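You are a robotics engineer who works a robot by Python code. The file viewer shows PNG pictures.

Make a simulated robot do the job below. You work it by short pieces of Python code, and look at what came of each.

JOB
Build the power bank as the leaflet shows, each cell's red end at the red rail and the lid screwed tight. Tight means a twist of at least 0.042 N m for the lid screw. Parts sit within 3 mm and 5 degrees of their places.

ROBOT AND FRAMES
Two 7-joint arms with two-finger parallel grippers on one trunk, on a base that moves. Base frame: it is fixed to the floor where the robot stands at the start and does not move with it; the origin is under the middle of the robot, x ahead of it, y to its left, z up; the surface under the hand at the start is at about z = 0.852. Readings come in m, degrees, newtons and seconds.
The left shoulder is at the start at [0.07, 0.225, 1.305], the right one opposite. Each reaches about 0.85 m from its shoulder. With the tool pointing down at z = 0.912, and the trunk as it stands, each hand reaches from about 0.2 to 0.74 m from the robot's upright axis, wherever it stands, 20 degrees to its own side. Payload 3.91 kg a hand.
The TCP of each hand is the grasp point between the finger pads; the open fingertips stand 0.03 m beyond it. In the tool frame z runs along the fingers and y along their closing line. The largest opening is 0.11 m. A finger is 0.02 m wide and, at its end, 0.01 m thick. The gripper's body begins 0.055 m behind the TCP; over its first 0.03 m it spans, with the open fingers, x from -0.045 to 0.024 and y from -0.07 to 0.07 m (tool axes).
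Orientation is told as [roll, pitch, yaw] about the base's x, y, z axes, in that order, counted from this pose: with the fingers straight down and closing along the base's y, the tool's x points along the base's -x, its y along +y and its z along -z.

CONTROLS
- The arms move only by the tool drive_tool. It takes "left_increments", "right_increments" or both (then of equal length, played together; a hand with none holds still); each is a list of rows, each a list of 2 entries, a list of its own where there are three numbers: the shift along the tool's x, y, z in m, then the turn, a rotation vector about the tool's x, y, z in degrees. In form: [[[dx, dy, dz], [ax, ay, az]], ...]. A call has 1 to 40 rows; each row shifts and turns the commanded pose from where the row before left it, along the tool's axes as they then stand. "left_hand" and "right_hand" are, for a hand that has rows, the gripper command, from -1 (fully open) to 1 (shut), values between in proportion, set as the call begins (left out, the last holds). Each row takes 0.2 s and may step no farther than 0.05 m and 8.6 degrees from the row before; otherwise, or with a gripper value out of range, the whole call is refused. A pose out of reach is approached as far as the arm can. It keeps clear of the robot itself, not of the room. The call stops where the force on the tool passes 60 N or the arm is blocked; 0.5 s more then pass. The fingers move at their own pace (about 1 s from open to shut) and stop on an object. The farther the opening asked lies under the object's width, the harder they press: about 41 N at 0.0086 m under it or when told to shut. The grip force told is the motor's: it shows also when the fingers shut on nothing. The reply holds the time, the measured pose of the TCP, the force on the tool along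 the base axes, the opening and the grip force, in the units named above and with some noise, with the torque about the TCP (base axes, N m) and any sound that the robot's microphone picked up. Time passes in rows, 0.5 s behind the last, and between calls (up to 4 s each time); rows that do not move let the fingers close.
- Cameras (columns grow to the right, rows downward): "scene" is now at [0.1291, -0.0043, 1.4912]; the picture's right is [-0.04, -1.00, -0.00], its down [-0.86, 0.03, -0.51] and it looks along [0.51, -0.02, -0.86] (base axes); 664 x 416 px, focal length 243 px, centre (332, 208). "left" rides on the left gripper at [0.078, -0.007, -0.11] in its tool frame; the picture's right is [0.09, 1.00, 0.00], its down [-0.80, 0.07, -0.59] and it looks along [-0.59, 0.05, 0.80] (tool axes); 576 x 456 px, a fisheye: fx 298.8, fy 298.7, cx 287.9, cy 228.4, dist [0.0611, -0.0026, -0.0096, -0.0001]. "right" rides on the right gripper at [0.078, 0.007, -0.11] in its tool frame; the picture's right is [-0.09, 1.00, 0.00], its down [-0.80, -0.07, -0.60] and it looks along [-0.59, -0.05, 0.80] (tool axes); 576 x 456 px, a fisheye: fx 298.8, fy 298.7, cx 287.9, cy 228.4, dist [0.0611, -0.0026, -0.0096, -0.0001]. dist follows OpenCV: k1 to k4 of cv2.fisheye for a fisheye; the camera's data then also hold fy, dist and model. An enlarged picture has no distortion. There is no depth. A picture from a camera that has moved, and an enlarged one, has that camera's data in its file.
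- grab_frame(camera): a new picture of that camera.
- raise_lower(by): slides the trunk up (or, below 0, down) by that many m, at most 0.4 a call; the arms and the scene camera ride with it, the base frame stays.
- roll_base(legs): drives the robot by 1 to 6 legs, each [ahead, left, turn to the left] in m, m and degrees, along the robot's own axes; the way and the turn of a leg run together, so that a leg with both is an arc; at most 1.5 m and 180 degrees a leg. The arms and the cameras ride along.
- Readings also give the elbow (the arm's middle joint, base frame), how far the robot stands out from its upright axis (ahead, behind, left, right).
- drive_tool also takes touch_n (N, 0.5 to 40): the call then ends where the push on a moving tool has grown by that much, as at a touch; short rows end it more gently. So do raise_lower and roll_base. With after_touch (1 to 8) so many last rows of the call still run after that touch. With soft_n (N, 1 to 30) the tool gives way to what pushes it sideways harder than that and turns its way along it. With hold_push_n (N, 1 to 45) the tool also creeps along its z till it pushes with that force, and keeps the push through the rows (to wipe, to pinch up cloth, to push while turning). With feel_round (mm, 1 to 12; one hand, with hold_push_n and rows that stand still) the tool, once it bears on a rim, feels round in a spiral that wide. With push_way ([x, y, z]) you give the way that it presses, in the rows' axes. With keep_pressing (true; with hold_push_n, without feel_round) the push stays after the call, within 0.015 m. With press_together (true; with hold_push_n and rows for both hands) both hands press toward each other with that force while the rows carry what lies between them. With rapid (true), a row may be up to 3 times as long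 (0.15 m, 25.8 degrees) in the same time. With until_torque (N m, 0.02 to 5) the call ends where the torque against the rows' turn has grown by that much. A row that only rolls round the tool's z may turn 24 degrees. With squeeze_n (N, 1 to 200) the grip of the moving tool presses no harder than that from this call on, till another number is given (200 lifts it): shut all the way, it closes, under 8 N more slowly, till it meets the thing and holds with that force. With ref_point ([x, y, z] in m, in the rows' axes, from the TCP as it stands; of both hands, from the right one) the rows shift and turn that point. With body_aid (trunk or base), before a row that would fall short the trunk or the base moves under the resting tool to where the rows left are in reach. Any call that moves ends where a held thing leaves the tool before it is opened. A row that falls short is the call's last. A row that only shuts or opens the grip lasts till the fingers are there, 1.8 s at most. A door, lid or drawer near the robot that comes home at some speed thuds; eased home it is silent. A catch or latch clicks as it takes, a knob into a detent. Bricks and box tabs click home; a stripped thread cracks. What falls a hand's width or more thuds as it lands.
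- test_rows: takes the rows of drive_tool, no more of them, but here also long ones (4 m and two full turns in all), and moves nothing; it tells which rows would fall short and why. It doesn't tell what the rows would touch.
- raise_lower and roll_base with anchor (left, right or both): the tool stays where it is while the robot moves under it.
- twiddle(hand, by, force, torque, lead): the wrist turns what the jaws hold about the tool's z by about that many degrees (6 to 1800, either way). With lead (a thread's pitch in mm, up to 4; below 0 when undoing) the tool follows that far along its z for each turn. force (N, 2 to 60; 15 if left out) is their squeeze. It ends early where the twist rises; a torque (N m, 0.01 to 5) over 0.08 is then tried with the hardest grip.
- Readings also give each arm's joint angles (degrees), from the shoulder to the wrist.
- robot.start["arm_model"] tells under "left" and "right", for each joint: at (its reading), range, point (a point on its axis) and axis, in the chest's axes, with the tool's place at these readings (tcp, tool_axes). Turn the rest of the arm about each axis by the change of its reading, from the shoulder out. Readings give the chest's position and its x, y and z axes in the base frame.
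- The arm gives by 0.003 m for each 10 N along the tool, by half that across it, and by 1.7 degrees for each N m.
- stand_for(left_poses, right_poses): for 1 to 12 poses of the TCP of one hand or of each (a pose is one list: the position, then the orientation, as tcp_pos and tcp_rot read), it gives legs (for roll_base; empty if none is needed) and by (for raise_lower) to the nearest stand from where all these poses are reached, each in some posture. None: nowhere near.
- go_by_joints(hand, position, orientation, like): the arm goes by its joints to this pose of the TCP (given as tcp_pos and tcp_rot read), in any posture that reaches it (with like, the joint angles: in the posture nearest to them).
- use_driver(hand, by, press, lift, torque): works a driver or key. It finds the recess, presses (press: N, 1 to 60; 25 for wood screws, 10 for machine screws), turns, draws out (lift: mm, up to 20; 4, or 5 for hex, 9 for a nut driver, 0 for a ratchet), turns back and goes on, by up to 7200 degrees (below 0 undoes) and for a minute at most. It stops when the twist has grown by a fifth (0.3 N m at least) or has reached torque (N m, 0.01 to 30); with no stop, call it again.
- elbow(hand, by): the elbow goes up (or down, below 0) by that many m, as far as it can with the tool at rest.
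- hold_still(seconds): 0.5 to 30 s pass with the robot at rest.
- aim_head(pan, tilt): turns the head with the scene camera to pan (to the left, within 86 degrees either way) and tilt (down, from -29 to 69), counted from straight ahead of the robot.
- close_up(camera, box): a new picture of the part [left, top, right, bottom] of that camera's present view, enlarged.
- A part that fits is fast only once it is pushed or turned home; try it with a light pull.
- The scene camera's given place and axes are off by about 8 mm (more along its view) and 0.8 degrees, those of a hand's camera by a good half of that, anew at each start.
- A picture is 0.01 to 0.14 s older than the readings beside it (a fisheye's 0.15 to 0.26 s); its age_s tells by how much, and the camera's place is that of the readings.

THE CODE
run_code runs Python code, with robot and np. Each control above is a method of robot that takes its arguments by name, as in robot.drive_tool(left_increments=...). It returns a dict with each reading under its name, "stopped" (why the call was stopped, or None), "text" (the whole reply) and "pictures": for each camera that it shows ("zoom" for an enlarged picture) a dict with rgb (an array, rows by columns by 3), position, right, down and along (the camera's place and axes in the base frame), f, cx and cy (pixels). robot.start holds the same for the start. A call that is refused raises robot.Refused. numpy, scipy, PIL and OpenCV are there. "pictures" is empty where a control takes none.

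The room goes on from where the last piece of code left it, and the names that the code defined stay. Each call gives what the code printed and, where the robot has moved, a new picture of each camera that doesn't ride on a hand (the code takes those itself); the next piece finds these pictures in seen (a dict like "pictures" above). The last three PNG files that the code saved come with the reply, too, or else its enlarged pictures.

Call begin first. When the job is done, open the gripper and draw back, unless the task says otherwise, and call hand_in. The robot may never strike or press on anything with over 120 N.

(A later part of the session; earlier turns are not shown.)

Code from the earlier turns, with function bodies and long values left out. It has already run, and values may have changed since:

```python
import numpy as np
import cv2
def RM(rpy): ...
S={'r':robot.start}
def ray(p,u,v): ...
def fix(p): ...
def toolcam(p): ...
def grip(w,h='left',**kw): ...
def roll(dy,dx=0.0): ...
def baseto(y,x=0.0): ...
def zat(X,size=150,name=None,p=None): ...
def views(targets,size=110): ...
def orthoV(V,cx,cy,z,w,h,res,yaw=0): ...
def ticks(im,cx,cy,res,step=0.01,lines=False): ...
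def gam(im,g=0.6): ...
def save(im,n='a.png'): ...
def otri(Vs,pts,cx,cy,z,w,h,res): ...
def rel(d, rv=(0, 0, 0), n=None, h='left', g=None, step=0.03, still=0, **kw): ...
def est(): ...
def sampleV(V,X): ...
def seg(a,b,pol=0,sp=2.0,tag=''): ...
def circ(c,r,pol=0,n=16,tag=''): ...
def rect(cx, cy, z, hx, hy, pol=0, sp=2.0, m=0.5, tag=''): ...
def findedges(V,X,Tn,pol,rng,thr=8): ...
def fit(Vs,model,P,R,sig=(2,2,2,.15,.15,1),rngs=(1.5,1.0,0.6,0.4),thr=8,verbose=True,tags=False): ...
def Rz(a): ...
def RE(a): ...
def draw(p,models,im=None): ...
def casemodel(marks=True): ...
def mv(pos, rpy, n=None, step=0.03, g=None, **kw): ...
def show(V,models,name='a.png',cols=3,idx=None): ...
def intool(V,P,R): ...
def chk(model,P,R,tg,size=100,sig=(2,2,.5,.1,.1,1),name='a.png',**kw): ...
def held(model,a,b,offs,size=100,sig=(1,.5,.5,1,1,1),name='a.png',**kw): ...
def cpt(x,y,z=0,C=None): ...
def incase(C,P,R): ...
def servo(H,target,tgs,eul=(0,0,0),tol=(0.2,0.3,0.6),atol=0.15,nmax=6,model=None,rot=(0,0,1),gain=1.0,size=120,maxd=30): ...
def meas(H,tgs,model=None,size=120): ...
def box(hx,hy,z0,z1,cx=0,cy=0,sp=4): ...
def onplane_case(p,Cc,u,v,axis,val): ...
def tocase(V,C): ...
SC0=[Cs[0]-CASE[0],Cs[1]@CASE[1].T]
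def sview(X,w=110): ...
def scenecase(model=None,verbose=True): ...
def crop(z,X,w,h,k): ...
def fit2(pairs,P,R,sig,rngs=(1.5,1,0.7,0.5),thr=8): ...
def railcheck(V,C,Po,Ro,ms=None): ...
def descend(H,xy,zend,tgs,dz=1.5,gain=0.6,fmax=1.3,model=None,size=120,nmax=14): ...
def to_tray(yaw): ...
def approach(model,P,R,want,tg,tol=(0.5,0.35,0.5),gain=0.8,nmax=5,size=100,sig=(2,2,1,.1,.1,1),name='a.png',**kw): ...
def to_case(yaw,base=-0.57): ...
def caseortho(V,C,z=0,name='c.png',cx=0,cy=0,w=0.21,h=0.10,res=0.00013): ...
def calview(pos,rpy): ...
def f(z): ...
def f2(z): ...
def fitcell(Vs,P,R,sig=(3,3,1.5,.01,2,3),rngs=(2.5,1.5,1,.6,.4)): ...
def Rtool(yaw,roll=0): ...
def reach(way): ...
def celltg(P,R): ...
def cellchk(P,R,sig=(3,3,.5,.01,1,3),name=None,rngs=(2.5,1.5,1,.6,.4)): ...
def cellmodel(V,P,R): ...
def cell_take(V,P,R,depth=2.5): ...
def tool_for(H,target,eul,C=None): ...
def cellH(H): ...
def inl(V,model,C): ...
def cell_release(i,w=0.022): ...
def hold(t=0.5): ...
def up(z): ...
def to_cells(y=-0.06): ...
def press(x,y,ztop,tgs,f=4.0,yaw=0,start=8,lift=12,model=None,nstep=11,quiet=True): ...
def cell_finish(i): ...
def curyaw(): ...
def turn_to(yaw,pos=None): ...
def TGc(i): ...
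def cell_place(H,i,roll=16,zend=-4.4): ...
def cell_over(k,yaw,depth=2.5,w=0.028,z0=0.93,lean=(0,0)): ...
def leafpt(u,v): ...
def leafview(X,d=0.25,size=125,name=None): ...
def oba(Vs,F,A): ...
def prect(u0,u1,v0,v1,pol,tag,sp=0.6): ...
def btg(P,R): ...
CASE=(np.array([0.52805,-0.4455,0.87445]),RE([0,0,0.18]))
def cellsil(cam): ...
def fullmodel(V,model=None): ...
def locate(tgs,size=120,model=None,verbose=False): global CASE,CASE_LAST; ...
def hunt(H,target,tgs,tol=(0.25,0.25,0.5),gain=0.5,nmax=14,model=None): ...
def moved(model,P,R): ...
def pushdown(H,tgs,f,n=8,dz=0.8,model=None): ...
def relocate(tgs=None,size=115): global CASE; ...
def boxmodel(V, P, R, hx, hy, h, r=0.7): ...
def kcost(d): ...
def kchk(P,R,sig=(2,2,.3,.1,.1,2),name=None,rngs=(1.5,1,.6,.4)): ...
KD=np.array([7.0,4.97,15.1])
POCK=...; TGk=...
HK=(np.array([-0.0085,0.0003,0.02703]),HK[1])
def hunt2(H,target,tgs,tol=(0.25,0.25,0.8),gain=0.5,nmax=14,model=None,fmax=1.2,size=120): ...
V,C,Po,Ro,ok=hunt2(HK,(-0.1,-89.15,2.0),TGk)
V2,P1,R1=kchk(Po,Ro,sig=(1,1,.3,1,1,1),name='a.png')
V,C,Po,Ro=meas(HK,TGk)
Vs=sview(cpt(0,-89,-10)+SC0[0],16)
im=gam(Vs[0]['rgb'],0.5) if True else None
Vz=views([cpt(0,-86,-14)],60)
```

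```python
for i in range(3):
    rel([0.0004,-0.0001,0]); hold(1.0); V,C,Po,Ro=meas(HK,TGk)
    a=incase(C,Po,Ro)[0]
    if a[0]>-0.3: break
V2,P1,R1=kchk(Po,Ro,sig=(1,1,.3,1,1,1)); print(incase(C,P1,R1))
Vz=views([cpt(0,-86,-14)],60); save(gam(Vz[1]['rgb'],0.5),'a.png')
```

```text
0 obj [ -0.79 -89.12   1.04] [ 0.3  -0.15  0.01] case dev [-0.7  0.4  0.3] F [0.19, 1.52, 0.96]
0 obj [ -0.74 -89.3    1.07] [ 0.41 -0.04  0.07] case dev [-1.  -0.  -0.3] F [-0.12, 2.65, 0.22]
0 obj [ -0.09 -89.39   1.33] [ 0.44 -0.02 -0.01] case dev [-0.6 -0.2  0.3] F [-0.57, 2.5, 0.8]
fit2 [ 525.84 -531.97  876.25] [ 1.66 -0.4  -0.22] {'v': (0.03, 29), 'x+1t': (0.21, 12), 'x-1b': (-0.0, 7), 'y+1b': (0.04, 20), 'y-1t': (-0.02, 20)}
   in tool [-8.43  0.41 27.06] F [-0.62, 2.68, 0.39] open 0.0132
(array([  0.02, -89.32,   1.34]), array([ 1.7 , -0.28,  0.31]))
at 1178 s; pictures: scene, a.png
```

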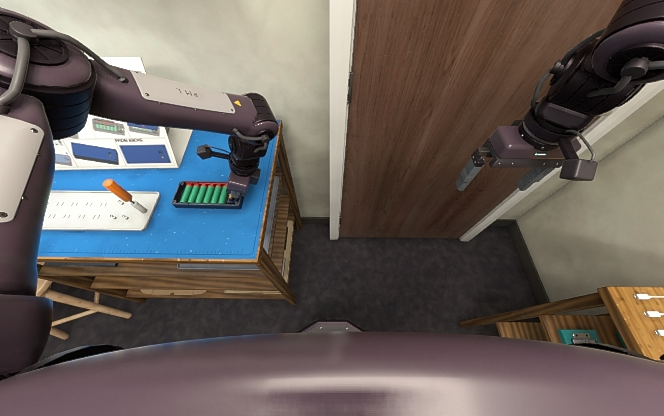

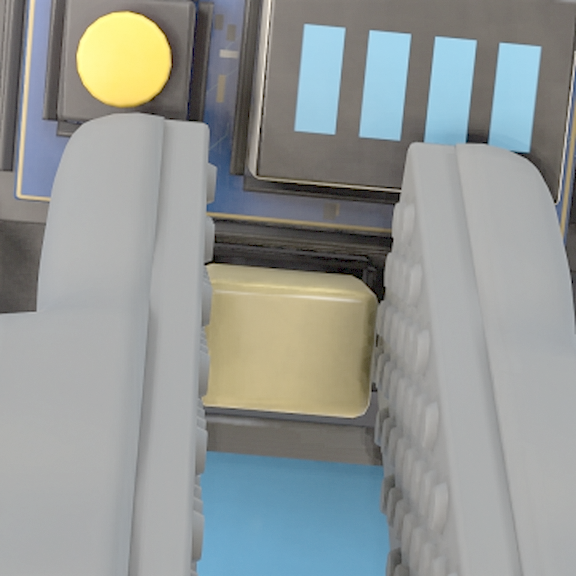

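```python
rel([0,0.0003,0]); hold(1.0); V,C,Po,Ro=meas(HK,TGk)
V2,P1,R1=kchk(Po,Ro,sig=(1,1,.3,1,1,1)); print(incase(C,P1,R1))
acc=[]
for i in range(6):
    Vz=views([cpt(0,-86,-14)],48); acc.append(Vz[1]['rgb'].astype(float))
im=np.mean(acc,0); im=np.clip((im/110)**0.7,0,1)*255
z=dict(Vz[1]); z['rgb']=im.astype(np.uint8)
save(z['rgb'],'a.png'); save(draw(z,[(POCK,C[0],C[1]),(rect(0,0,-15.1,7,5,0,1.0),P1,R1)]),'b.png')
```

```text
0 obj [  0.06 -89.34   0.79] [ 0.35 -0.15 -0.04] case dev [-0.5  0.  -0.1] F [-0.12, 1.8, 1.22]
fit2 [ 525.96 -531.75  875.19] [ 1.59 -0.55 -0.25] {'v': (0.08, 30), 'x+1t': (0.18, 12), 'x-1b': (0.01, 6), 'y+1b': (0.04, 20), 'y-1t': (-0.02, 20)}
   in tool [-8.42  0.39 27.06] F [0.13, 1.97, 0.89] open 0.0132
(array([  0.15, -89.3 ,   0.8 ]), array([ 1.61, -0.43,  0.27]))
at 1183 s; pictures: scene, a.png, b.png
```

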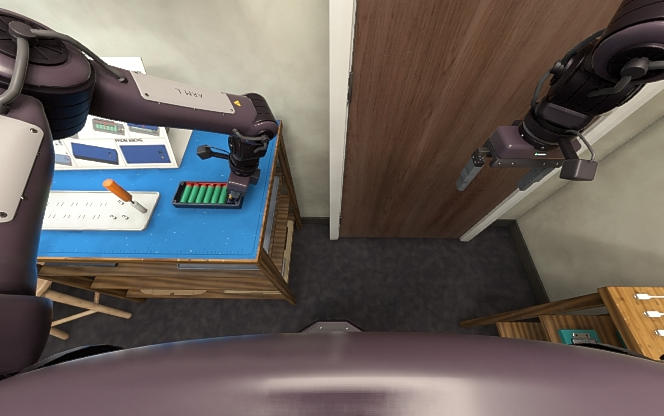

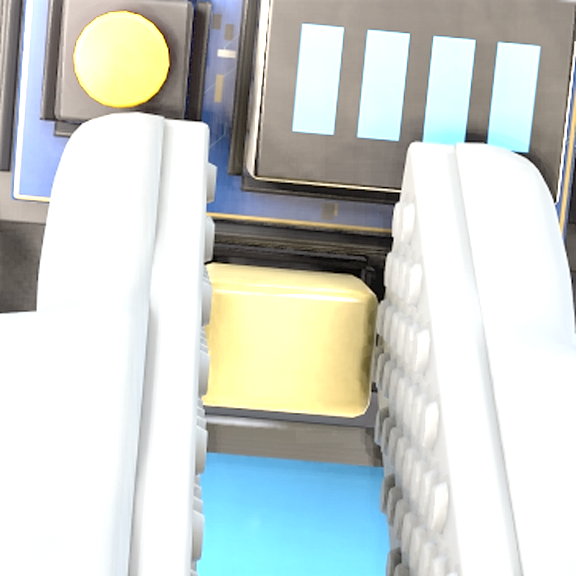

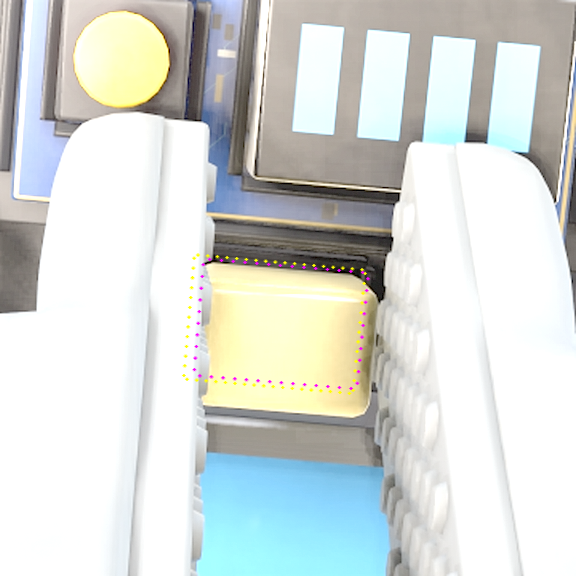

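```python
for i in range(4):
    rel([0,0.0004,0]); hold(1.0); V,C,Po,Ro=meas(HK,TGk)
    if S['r']['left_mean force'][1]<0.6: break
V2,P1,R1=kchk(Po,Ro,sig=(1,1,.3,1,1,1)); print(incase(C,P1,R1))
Vz=views([cpt(0,-86,-14)],60); save(gam(Vz[1]['rgb'],0.5),'a.png')
```

```text
0 obj [ -1.12 -89.14   1.07] [-0.01 -0.16  0.  ] case dev [ 0.2 -0.7  0.3] F [0.31, -2.7, -0.15]
fit2 [ 525.4  -532.27  876.04] [ 1.22 -0.51 -0.33] {'v': (0.02, 29), 'x+1t': (0.23, 12), 'x-1b': (0.03, 6), 'y+1b': (0.04, 20), 'y-1t': (-0.02, 20)}
   in tool [-8.43  0.43 27.06] F [0.35, -2.62, -0.31] open 0.0132
(array([ -0.98, -89.01,   1.07]), array([ 1.26, -0.39,  0.3 ]))
at 1187 s; pictures: scene, a.png
```

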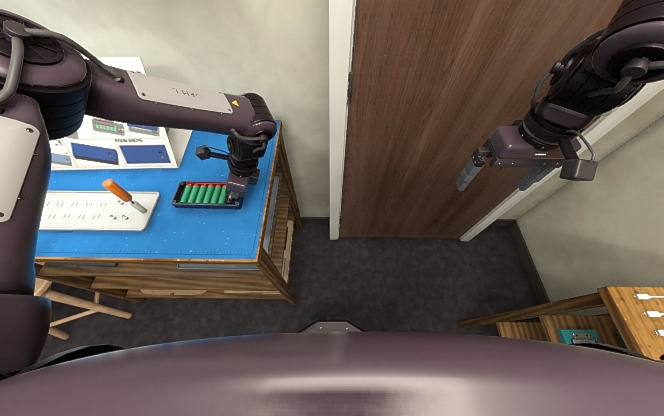

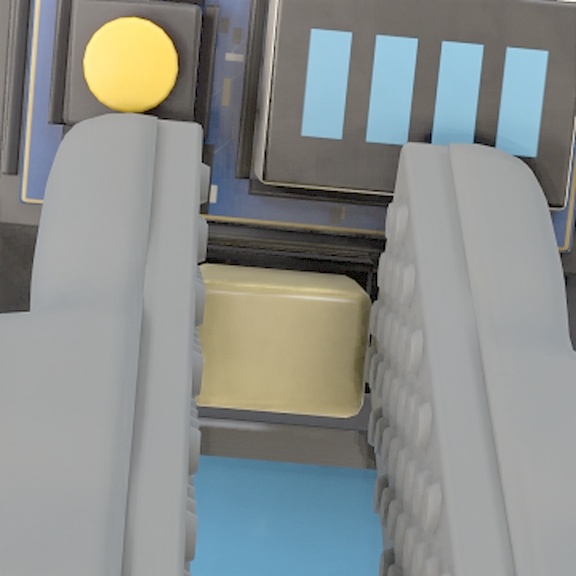

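```python
rel([0.0003,-0.0002,-0.0008]); hold(1.0); V,C,Po,Ro=meas(HK,TGk)
V2,P1,R1=kchk(Po,Ro,sig=(1,1,.3,1,1,1)); print(incase(C,P1,R1))
Vz=views([cpt(0,-86,-14)],60); save(gam(Vz[1]['rgb'],0.5),'a.png')
# where does the near finger's end lie?
z=Vz[1]; p=Vz[0]
print('tcp in case',incase(C,V[0]['P'],V[0]['Rt']))
Vs=sview(cpt(-10,-80,0)+SC0[0],16); save(gam(Vs[0]['rgb'],0.6),'b.png')
```

```text
0 obj [ -0.17 -89.2    0.83] [ 0.12 -0.07 -0.02] case dev [-0.2 -0.3  0.2] F [-0.86, -1.45, 1.13]
fit2 [ 526.06 -532.    875.67] [ 1.27 -0.43 -0.3 ] {'v': (-0.01, 30), 'x+1t': (0.23, 12), 'x-1b': (0.01, 7), 'y+1b': (0.03, 20), 'y-1t': (-0.02, 20)}
   in tool [-8.42  0.42 27.06] F [-0.51, -0.71, 0.71] open 0.0132
(array([ -0.04, -89.11,   0.83]), array([ 1.31, -0.3 ,  0.26]))
tcp in case (array([ -0.36, -93.09,  28.89]), array([-179.74,  -25.35,   89.8 ]))
at 1190 s; pictures: scene, a.png, b.png
```

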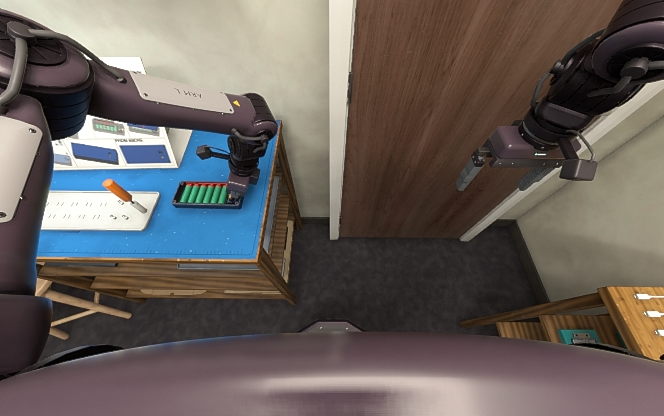

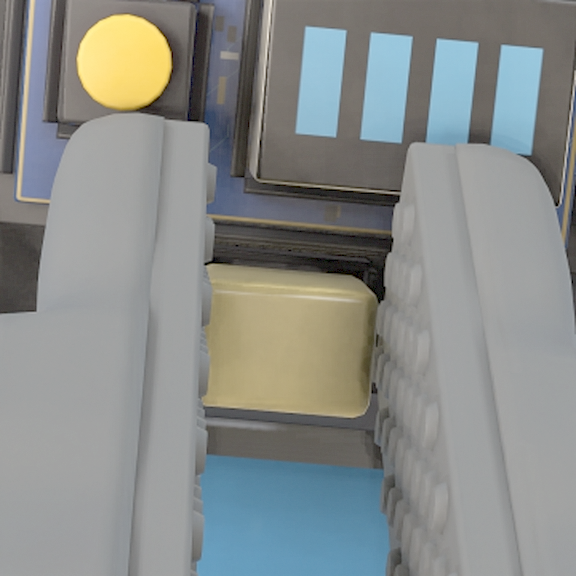

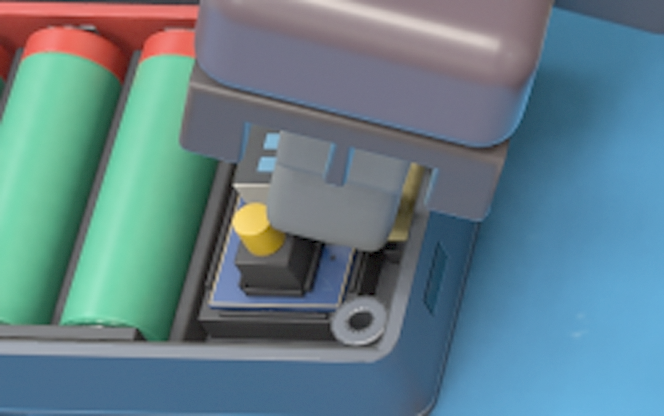

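```python
grip(0.018); hold(1.0); print(S['r']['left_opening'],S['r']['left_mean force'])
Vz=views([cpt(0,-86,-14)],60); save(gam(Vz[1]['rgb'],0.5),'a.png')
rel([0,-0.001,0.012],n=3); 
V,C=locate(TGk,verbose=True)
P1,R1=fit2([(V,boxmodel(V,cpt(0,-89,-3,C),C[1],*KD))],cpt(0,-89,-3,C),C[1],(1,1,3,1,1,2),(1.5,1,.6,.4),15); print(incase(C,P1,R1))
Vz=views([cpt(0,-86,-14)],60); save(gam(Vz[1]['rgb'],0.5),'b.png')
Vs=sview(cpt(-10,-80,0)+SC0[0],16); save(gam(Vs[0]['rgb'],0.6),'c.png')
```

```text
0.0182 [0.02, 0.05, 0.02]
case [ 527.27 -443.42  873.89] [-0.02 -0.15 -0.52] inliers 406 [404, 404, 406, 404, 214, 404]
fit2 [ 525.47 -531.75  869.96] [-0.23 -0.06 -0.95] {'v': (-0.0, 29), 'x-1b': (-0.01, 13), 'y+1b': (-0.31, 5), 'y-1t': (0.04, 16)}
(array([ -1.01, -88.35,  -3.95]), array([-0.21,  0.09, -0.43]))
at 1194 s; pictures: scene, a.png, b.png, c.png
```

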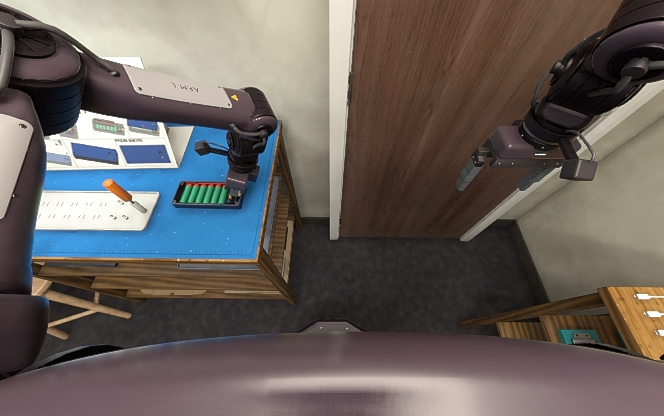

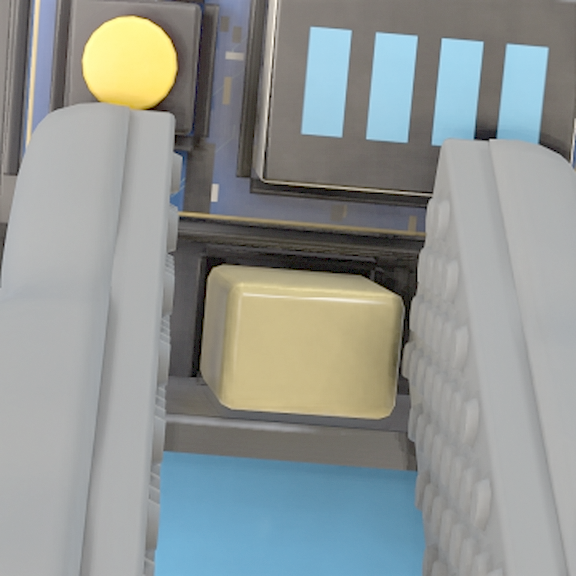

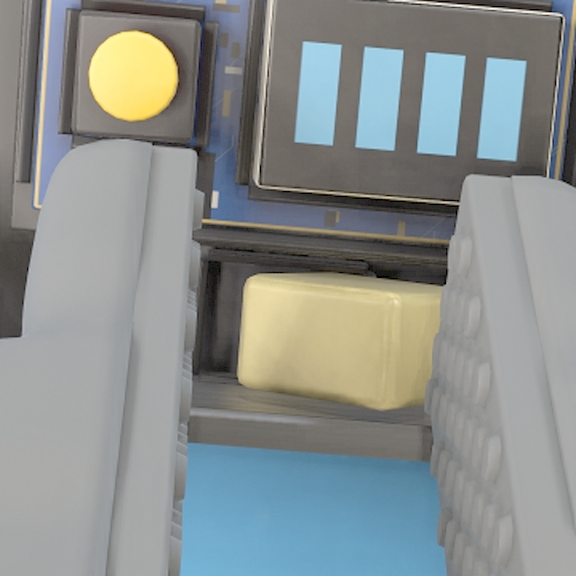

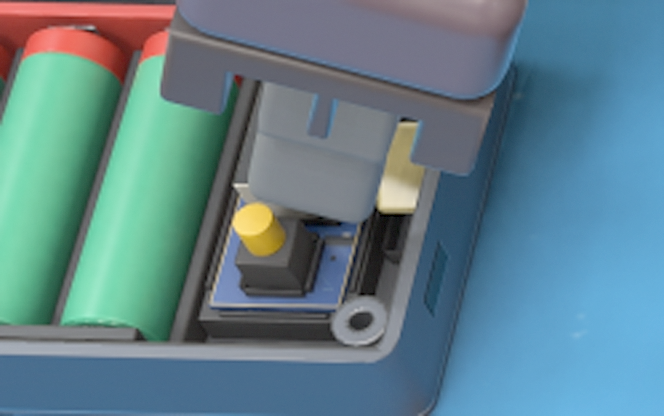

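```python
rel([0,0,0.02],n=3); grip(0.05)
rel([0,0.0,0.0],n=1)
V,C=locate(TGk,verbose=True); VA=(V,C)
Vz=views([cpt(4,-86,-12)],70); save(gam(Vz[1]['rgb'],0.5),'a.png')
Vs=sview(cpt(0,-85,-5)+SC0[0],16); save(gam(Vs[0]['rgb'],0.6),'c.png')
```

```text
case [ 527.75 -442.48  874.04] [ 0.   -0.12 -0.57] inliers 464 [462, 464, 462, 265, 463, 229]
at 1197 s; pictures: scene, a.png, c.png
```

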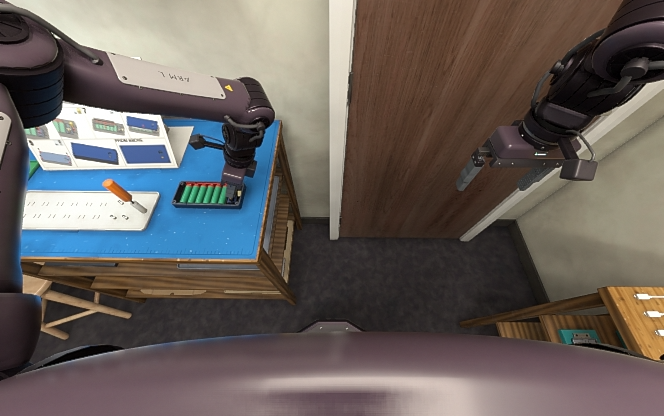

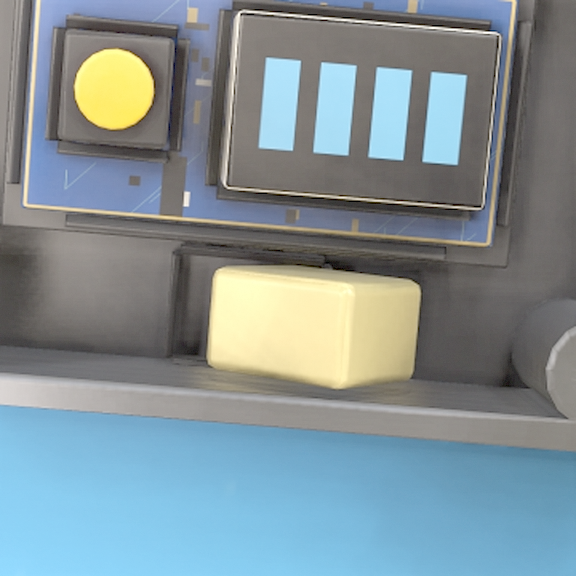

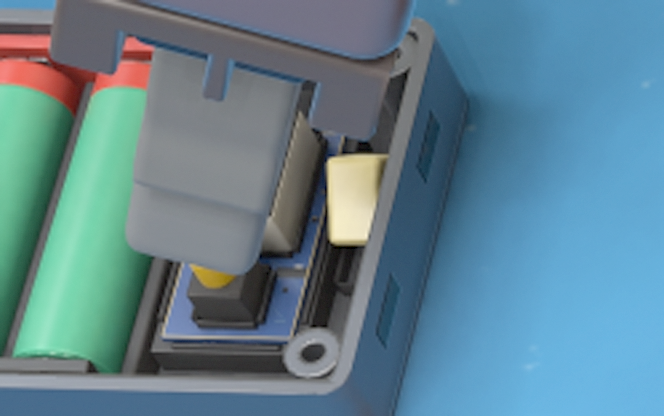

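```python
def camview(X,yaw,dirv,dist=0.17):
    # tool pose so that the left camera sits at X+dist*dirv with tool straight down at given yaw
    R=CASE[1]@RM([0,0,yaw]); d=np.array(dirv,float); d/=np.linalg.norm(d)
    return X+d*dist-R@np.array([0.078,-0.007,-0.11]),R
def avgviews(tgs,size,n=1):
    return views([cpt(*t) for t in tgs],size)
BL=[]
X=cpt(4,-88,-10)
rel([0,0,0.02],n=2); grip(0.09)
for yaw,dv in ((-90,(0,0.35,1)),(-90,(-0.3,0.1,1)),(-90,(0.3,0.1,1))):
    P,R=camview(X,yaw,dv,0.185); print(incase(CASE,P,R)[0])
    mv(P,R); V,C=locate(TGk,verbose=True); Vz=views([cpt(4,-86,-12,C)],80); BL.append((V,C,Vz))
save(np.hstack([gam(b[2][1]['rgb'],0.5) for b in BL]),'a.png')
```

```text
[  10.74 -104.96   54.64]
case [ 527.18 -442.72  875.15] [-0.04 -0.1  -0.54] inliers 464 [461, 461, 464, 462, 462, 462]
[ -41.74 -148.96   56.39]
case [ 526.96 -441.95  874.64] [ 0.   -0.11 -0.48] inliers 446 [443, 444, 446, 442, 443, 179]
[  64.12 -148.03   56.17]
case [ 525.71 -442.58  874.16] [ 0.   -0.08 -0.5 ] inliers 381 [381, 381, 235, 379, 219, 219]
at 1206 s; pictures: scene, a.png
```

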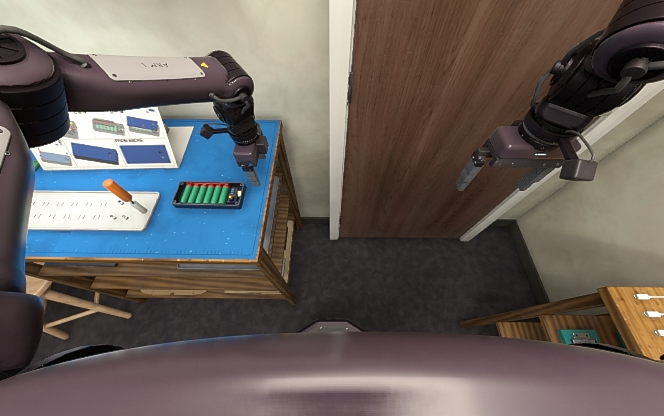

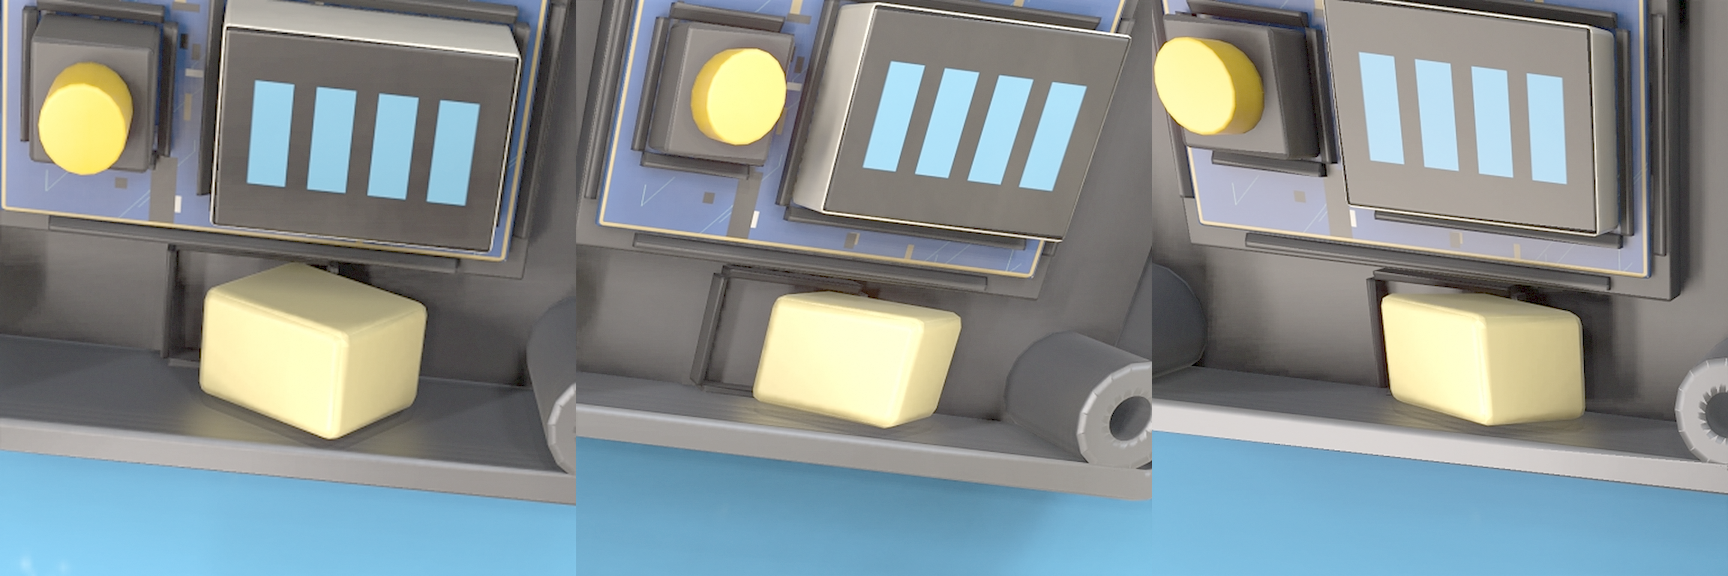

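```python
def tri_case(items,pts):
    out={}
    for k,uv in pts.items():
        A=np.zeros((3,3));b=np.zeros(3);L=[]
        for (z,C),q in zip(items,uv):
            if q is None: continue
            d=np.array(ray(z,*q)).ravel()[-3:]; d=C[1].T@d/np.linalg.norm(d); o=C[1].T@(z['position']-C[0])*1000
            M=np.eye(3)-np.outer(d,d); A+=M;b+=M@o;L.append((M,o))
        X=np.linalg.solve(A,b); out[k]=X; print(k,X.round(2),[round(float(np.linalg.norm(M@(X-o))),2) for M,o in L])
    return out
IT=[(b[2][1],b[1]) for b in BL]
T=tri_case(IT,{'nb+':[(203,289),(203,293),(229,295)],'fb+':[(297,262),None,(318,293)],'ft+':[(428,302),(386,313),(431,315)],'nt+':[(347,336),(350,313),(332,313)],
'nb-':[(199,393),(176,401),(241,402)],'nt-':[(331,441),(317,429),(339,426)],'ft-':[(416,401),(356,413),(434,418)],
'pk n+':[(168,246),(145,268),(216,278)],'pk n-':[(163,357),(116,384),(231,390)],'fence':[(50,228),(59,240),(93,238)],'board':[(2,208),(21,225),(47,225)],'cap':[(85,130),(169,96),(40,82)]})
save(np.hstack([cv2.resize(gam(b[2][1]['rgb'],0.4)[215:425,100:400],None,fx=2,fy=2,interpolation=cv2.INTER_CUBIC) for b in BL]),'a.png')
```

```text
nb+ [ -3.81 -84.09  -8.43] [0.38, 0.2, 0.25]
fb+ [  4.15 -83.34 -14.84] [0.31, 0.31]
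ft+ [ 16.65 -84.02 -10.98] [0.22, 0.15, 0.13]
nt+ [  8.95 -83.7    0.19] [0.54, 0.41, 0.3]
nb- [ -3.67 -94.1   -8.7 ] [0.16, 0.03, 0.14]
nt- [  8.87 -93.85   0.16] [0.37, 0.11, 0.28]
ft- [ 16.73 -93.62 -10.74] [0.08, 0.17, 0.11]
pk n+ [ -7.87 -83.49 -17.82] [0.27, 0.45, 0.2]
pk n- [ -7.83 -94.7  -18.93] [0.26, 0.22, 0.07]
fence [-18.54 -81.2  -12.67] [0.43, 0.21, 0.38]
board [-22.91 -80.23 -12.6 ] [0.1, 0.06, 0.07]
cap [-14.46 -68.02   4.14] [0.34, 0.22, 0.34]
at 1206 s; pictures: a.png
```

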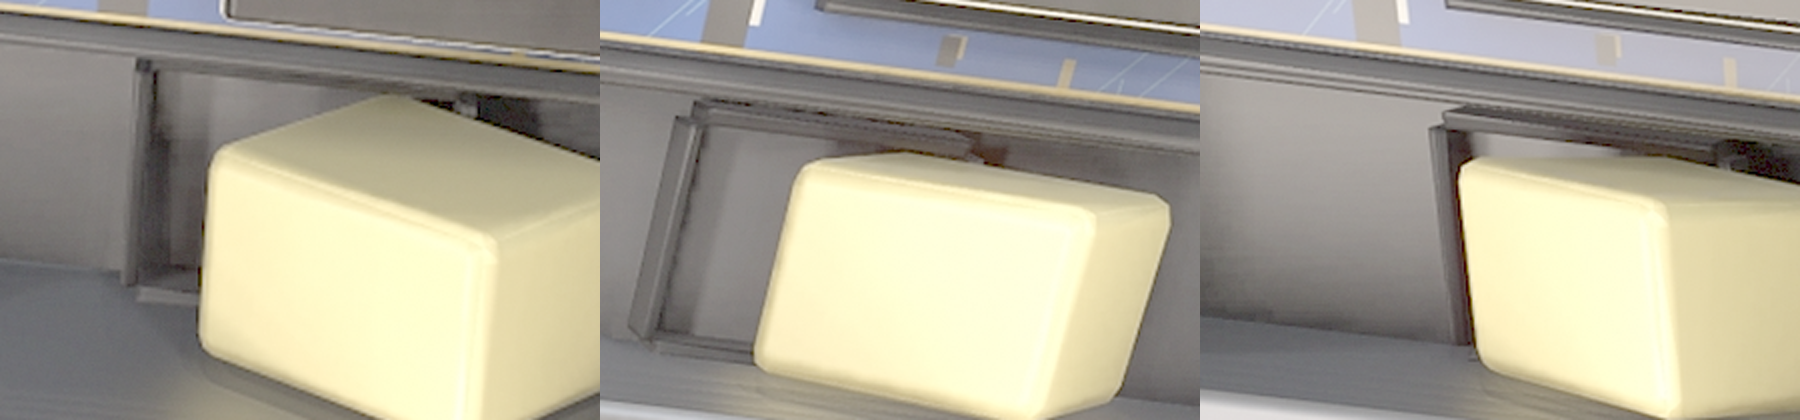

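```python
def Rlean(l): return CASE[1]@RE([l,0,0])@RM([0,0,-90])
def tool_at(ptool,target,R): return cpt(*target)-R@np.array(ptool)/1000
TGt=[(-22,-80,-5),(22,-80,-5),(-22,-35,-5),(22,-35,-5)]
res={}
grip(0.014)
mv(tool_at((-10,0,30),(-75,-89,25),Rlean(0)),Rlean(0))
for l in (0,25,35):
    R=Rlean(l); mv(tool_at((-10,0,30),(-75,-89,-12),R),R,step=0.015)
    r=rel([0,0,-0.016],n=16,touch_n=1.5)
    hold(1.0); V,C=locate(TGt); p=V[0]
    tip=incase(C,p['P']+p['Rt']@np.array([-.010,0,.030]),p['Rt'])[0]
    print(l,'corner in case',tip,'base z',(p['P']+p['Rt']@np.array([-.010,0,.030]))[2].round(4),'F',S['r']['left_mean force'],S['inl'])
    rel([0,0,0.012],n=2)
rel([0,0,0.035],n=3)
```

```text
STOPPED: stopped in row 12 (left hand): the force on the tool changed by as much as was asked; the commanded pose now lies on the row's line, as far along as the tool got
0 corner in case [-75.02 -87.61 -22.81] base z 0.8526 F [0.12, 0.41, 0.45] 387
STOPPED: stopped in row 13 (left hand): the force on the tool changed by as much as was asked; the commanded pose now lies on the row's line, as far along as the tool got
25 corner in case [-75.58 -88.62 -22.85] base z 0.8511 F [-0.06, -0.04, 0.51] 480
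STOPPED: stopped in row 12 (left hand): the force on the tool changed by as much as was asked; the commanded pose now lies on the row's line, as far along as the tool got
35 corner in case [-75.2  -89.44 -22.22] base z 0.8522 F [0.02, 0.11, -0.09] 467
at 1236 s; pictures: scene, 4817_zoom.png, 4818_zoom.png, 4819_zoom.png
```

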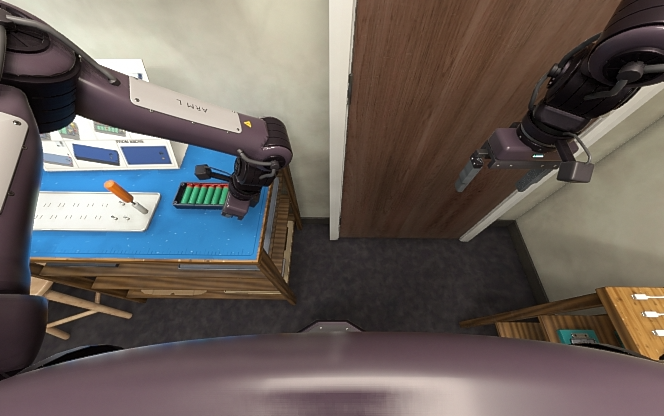

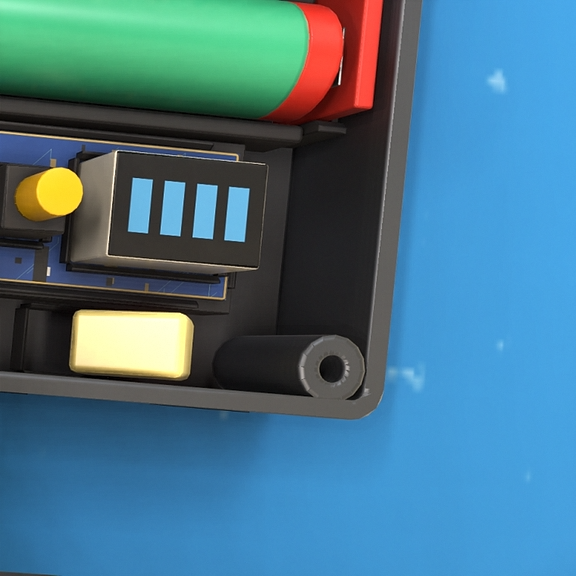

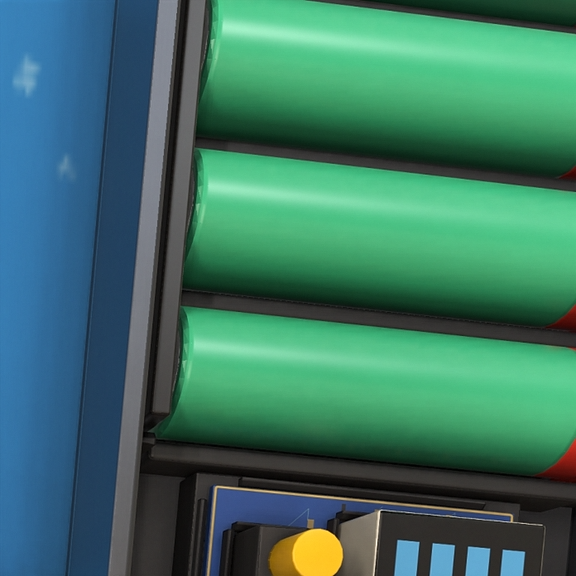

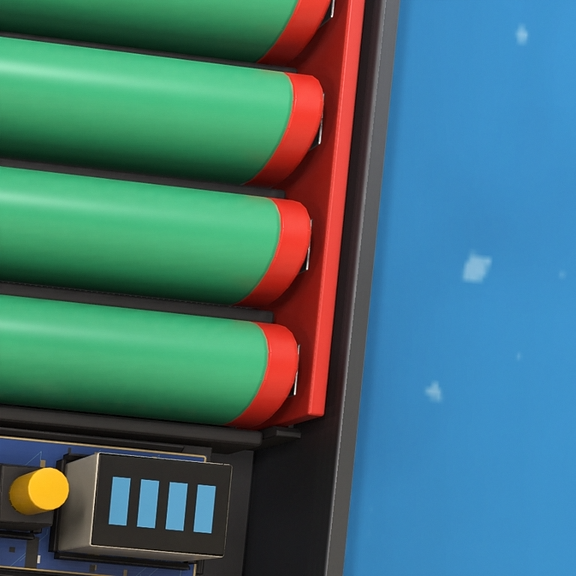

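```python
grip(0.024); w=S['r']['left_opening']; print(w)
R35=Rlean(35)
HC=(np.array([-0.010,0,0.030]),(CASE[1].T@R35).T)   # the midpoint of the two low fingertip corners
mv(tool_at((-10,0,30),(3.5,-88.8,22),R35),R35,step=0.02)
V,C,Po,Ro=servo(HC,(3.5,-88.8,10),TGt,rot=(1,1,1),gain=0.8,atol=0.4,tol=(0.5,0.5,1),nmax=3)
V,C,Po,Ro=descend(HC,(3.5,-88.8),-5.0,TGt,dz=2.0,gain=0.6,fmax=0.9,nmax=12)
Vz=views([cpt(4,-86,-8,C)],80); save(gam(Vz[1]['rgb'],0.6),'a.png')
Vs=sview(cpt(0,-85,-5)+SC0[0],16); save(gam(Vs[0]['rgb'],0.6),'c.png')
```

```text
0.024
0 obj [  6.67 -88.34  21.51] [-0.1   0.07  0.27] case dev [ 0.3 -0.7 -0.1] F [0.38, -0.14, -0.24]
1 obj [  2.67 -88.18  14.09] [-0.18  0.23 -0.17] case dev [-0.1 -0.  -0.2] F [-0.23, -0.35, 0.18]
2 obj [  1.96 -88.88  10.91] [-0.11  0.14 -0.22] case dev [-0.5 -0.1 -0.3] F [0.01, -0.09, -0.06]
3 obj [  3.43 -89.51   9.54] [-0.09  0.17 -0.19] case dev [-0.  -0.2  0.5] F [-0.12, 0.16, 0.15]
0 obj [  3.43 -89.5    9.52] [-0.09  0.17 -0.2 ] case dev [-0.  -0.1  0.4] F [0.07, -0.21, 0.07]
1 obj [  2.72 -89.3    7.79] [-0.14  0.17 -0.19] case dev [-0.   0.8 -0.6] F [0.16, 0.02, 0.3]
2 obj [  2.93 -88.28   6.23] [-0.11  0.16 -0.19] case dev [-0.   0.2 -0.1] F [-0.16, 0.29, -0.25]
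3 obj [  4.17 -88.13   3.36] [-0.08  0.19 -0.23] case dev [-0.  -0.1 -0.6] F [-0.46, 0.05, 0.3]
4 obj [  3.49 -87.98   1.99] [-0.13  0.19 -0.19] case dev [-0.3 -0.8  0.2] F [-0.06, 0.59, 0.01]
5 obj [  3.25 -89.52  -0.63] [-0.09  0.2  -0.2 ] case dev [0.2 0.5 0.3] F [-0.52, 0.39, -0.03]
6 obj [  3.57 -89.37  -2.22] [-0.14  0.18 -0.2 ] case dev [-0.7 -0.   0.1] F [0.2, 0.31, -0.11]
7 obj [  4.12 -87.99  -4.38] [-0.11  0.14 -0.21] case dev [ 0.3 -0.6 -0.7] F [-0.21, -0.2, -0.37]
8 obj [  4.4 -89.   -5.9] [-0.08  0.16 -0.2 ] case dev [-0.1  0.2  0.4] F [0.17, 0.11, 0.12]
at 1252 s; pictures: scene, a.png, c.png
```

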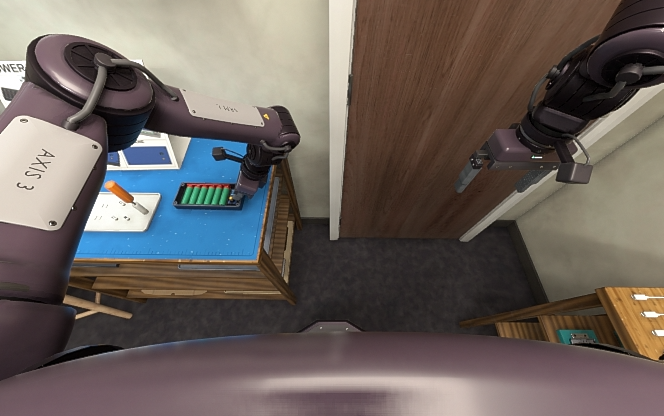

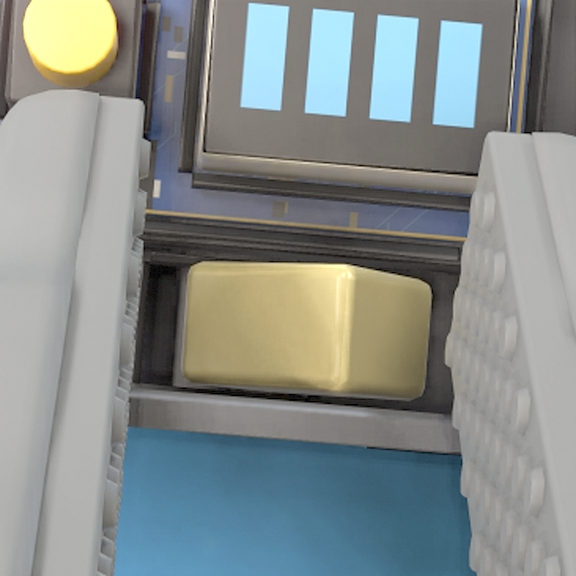

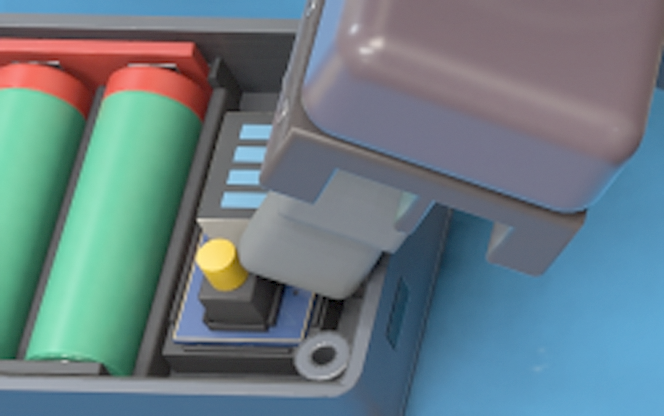

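```python
ims=[]
def snapv(size=80,t=(2,-86,-8)):
    Vz=views([cpt(*t)],size); return gam(Vz[1]['rgb'],0.6)
for d in ([-3,0,0.3],[-2,0,0.9],[-2,0,0.9]):
    rel(np.array(d)/1000,n=4); V,C,Po,Ro=meas(HC,TGt); ims.append(snapv())
save(np.hstack(ims),'a.png')
```

```text
0 obj [  0.55 -89.22  -4.72] [-0.09  0.09 -0.19] case dev [-0.  -0.6 -0. ] F [0.64, -0.12, 0.66]
0 obj [ -1.47 -90.08  -3.94] [-0.12  0.14 -0.16] case dev [ 0.  -0.   0.1] F [0.06, 0.15, 0.1]
0 obj [ -3.79 -89.93  -2.93] [-0.08  0.17 -0.15] case dev [0.2 0.2 0.3] F [-0.03, -0.31, 0.14]
at 1259 s; pictures: scene, a.png
```

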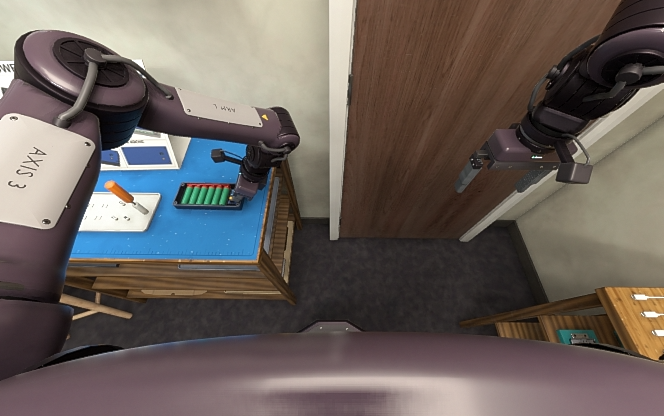

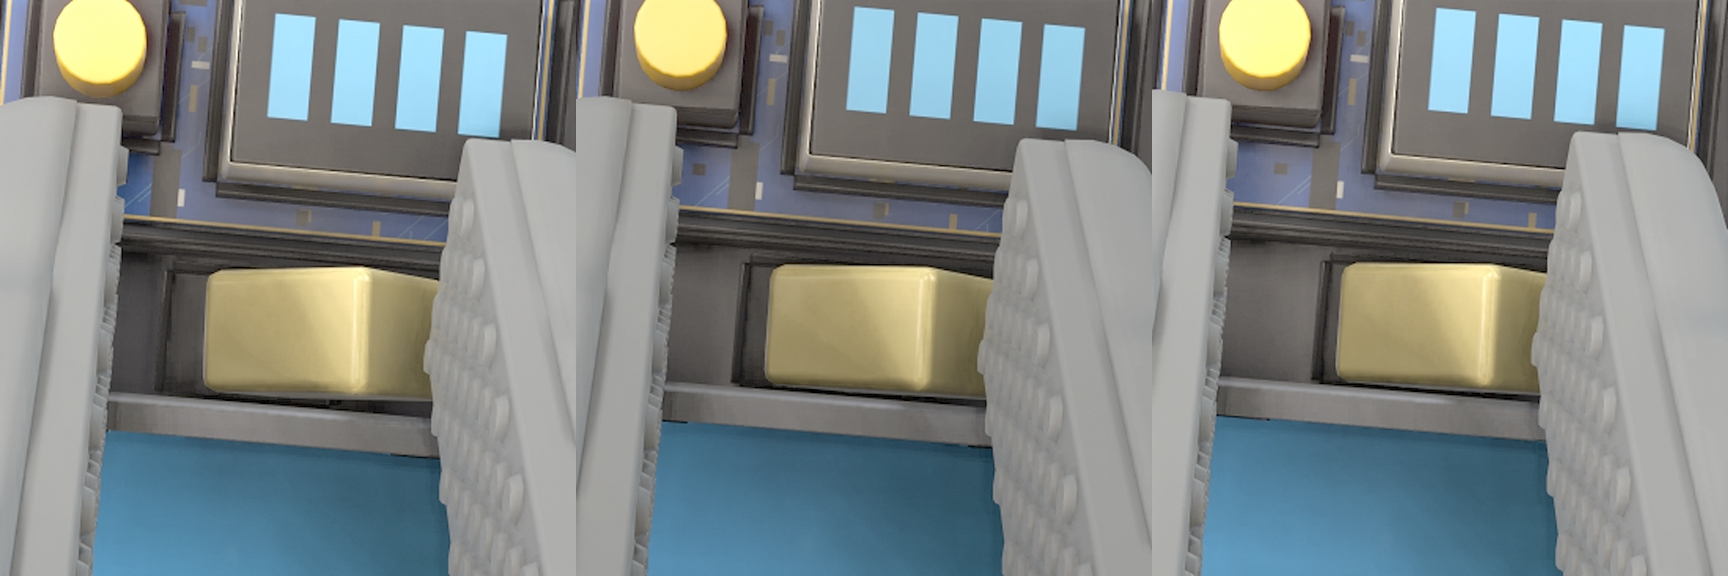

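```python
ims=[]
for d in ([-1.2,0.3,0.2],[-1.2,0.0,0.2]):
    rel(np.array(d)/1000,n=4); V,C,Po,Ro=meas(HC,TGt); ims.append(snapv())
save(np.hstack(ims),'a.png')
```

```text
0 obj [ -4.53 -89.83  -2.41] [-0.14  0.21 -0.18] case dev [ 0.3 -0.2  0.7] F [0.14, 0.03, 0.06]
0 obj [ -5.62 -89.69  -3.43] [-0.1   0.12 -0.15] case dev [-0.1  0.  -0. ] F [1.04, 0.07, 0.87]
at 1262 s; pictures: scene, a.png
```

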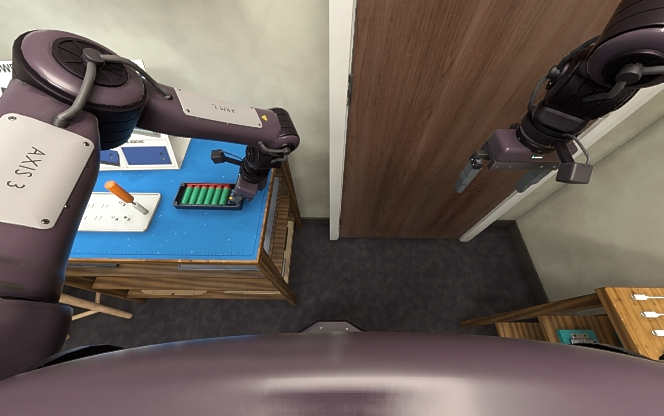

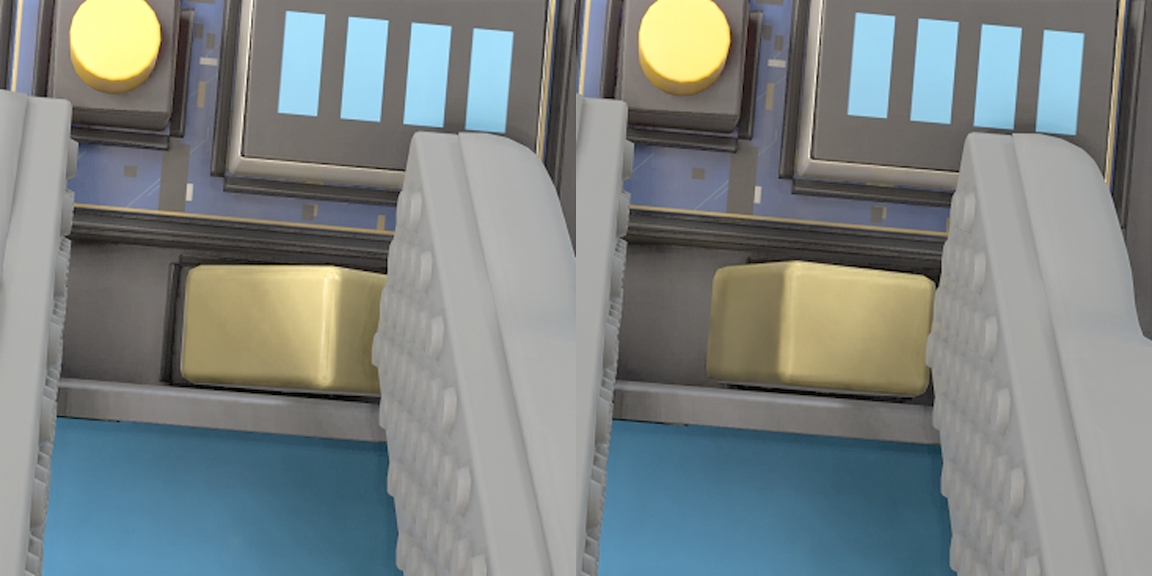

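```python
rel([0.003,0.0003,0.001],n=4); V,C,Po,Ro=meas(HC,TGt); a=snapv()
def kfit(P0,eul,C,sig=(2,1,2,1,6,2),rngs=(2,1.5,1,.6,.4)):
    Vz=views([cpt(0,-86,-8,C)],96); P=cpt(*P0,C); R=C[1]@RE(eul)
    for k in range(2): P,R=fit2([(Vz,boxmodel(Vz,P,R,*KD))],P,R,sig,rngs,15)
    print('block',incase(C,P,R)); return Vz,P,R
Vz,P1,R1=kfit((0,-89,-3),(0,12,0),C)
save(np.hstack([a,draw(Vz[1],[(boxmodel(Vz,P1,R1,*KD),P1,R1)])]),'a.png')
Vs=sview(cpt(0,-85,-5)+SC0[0],16); save(gam(Vs[0]['rgb'],0.6),'c.png')
```

```text
0 obj [ -3.78 -90.14  -1.81] [-0.14  0.25 -0.15] case dev [ 0.2  0.3 -0.4] F [0.12, -0.51, -0.02]
fit2 [ 527.5  -531.56  874.43] [-2.46 19.53 -0.82] {'v': (-0.02, 32), 'x+1t': (-0.01, 13), 'x-1b': (0.01, 12), 'y+1t': (0.07, 20), 'y-1b': (-0.09, 20)}
fit2 [ 527.39 -531.56  875.25] [-2.85 19.16 -0.92] {'v': (0.0, 32), 'x+1t': (-0.0, 13), 'x-1b': (-0.01, 12), 'y+1t': (0.01, 20), 'y-1b': (-0.01, 20)}
block (array([  0.9 , -89.23,   1.11]), array([-2.87, 19.35, -0.3 ]))
at 1265 s; pictures: scene, a.png, c.png
```

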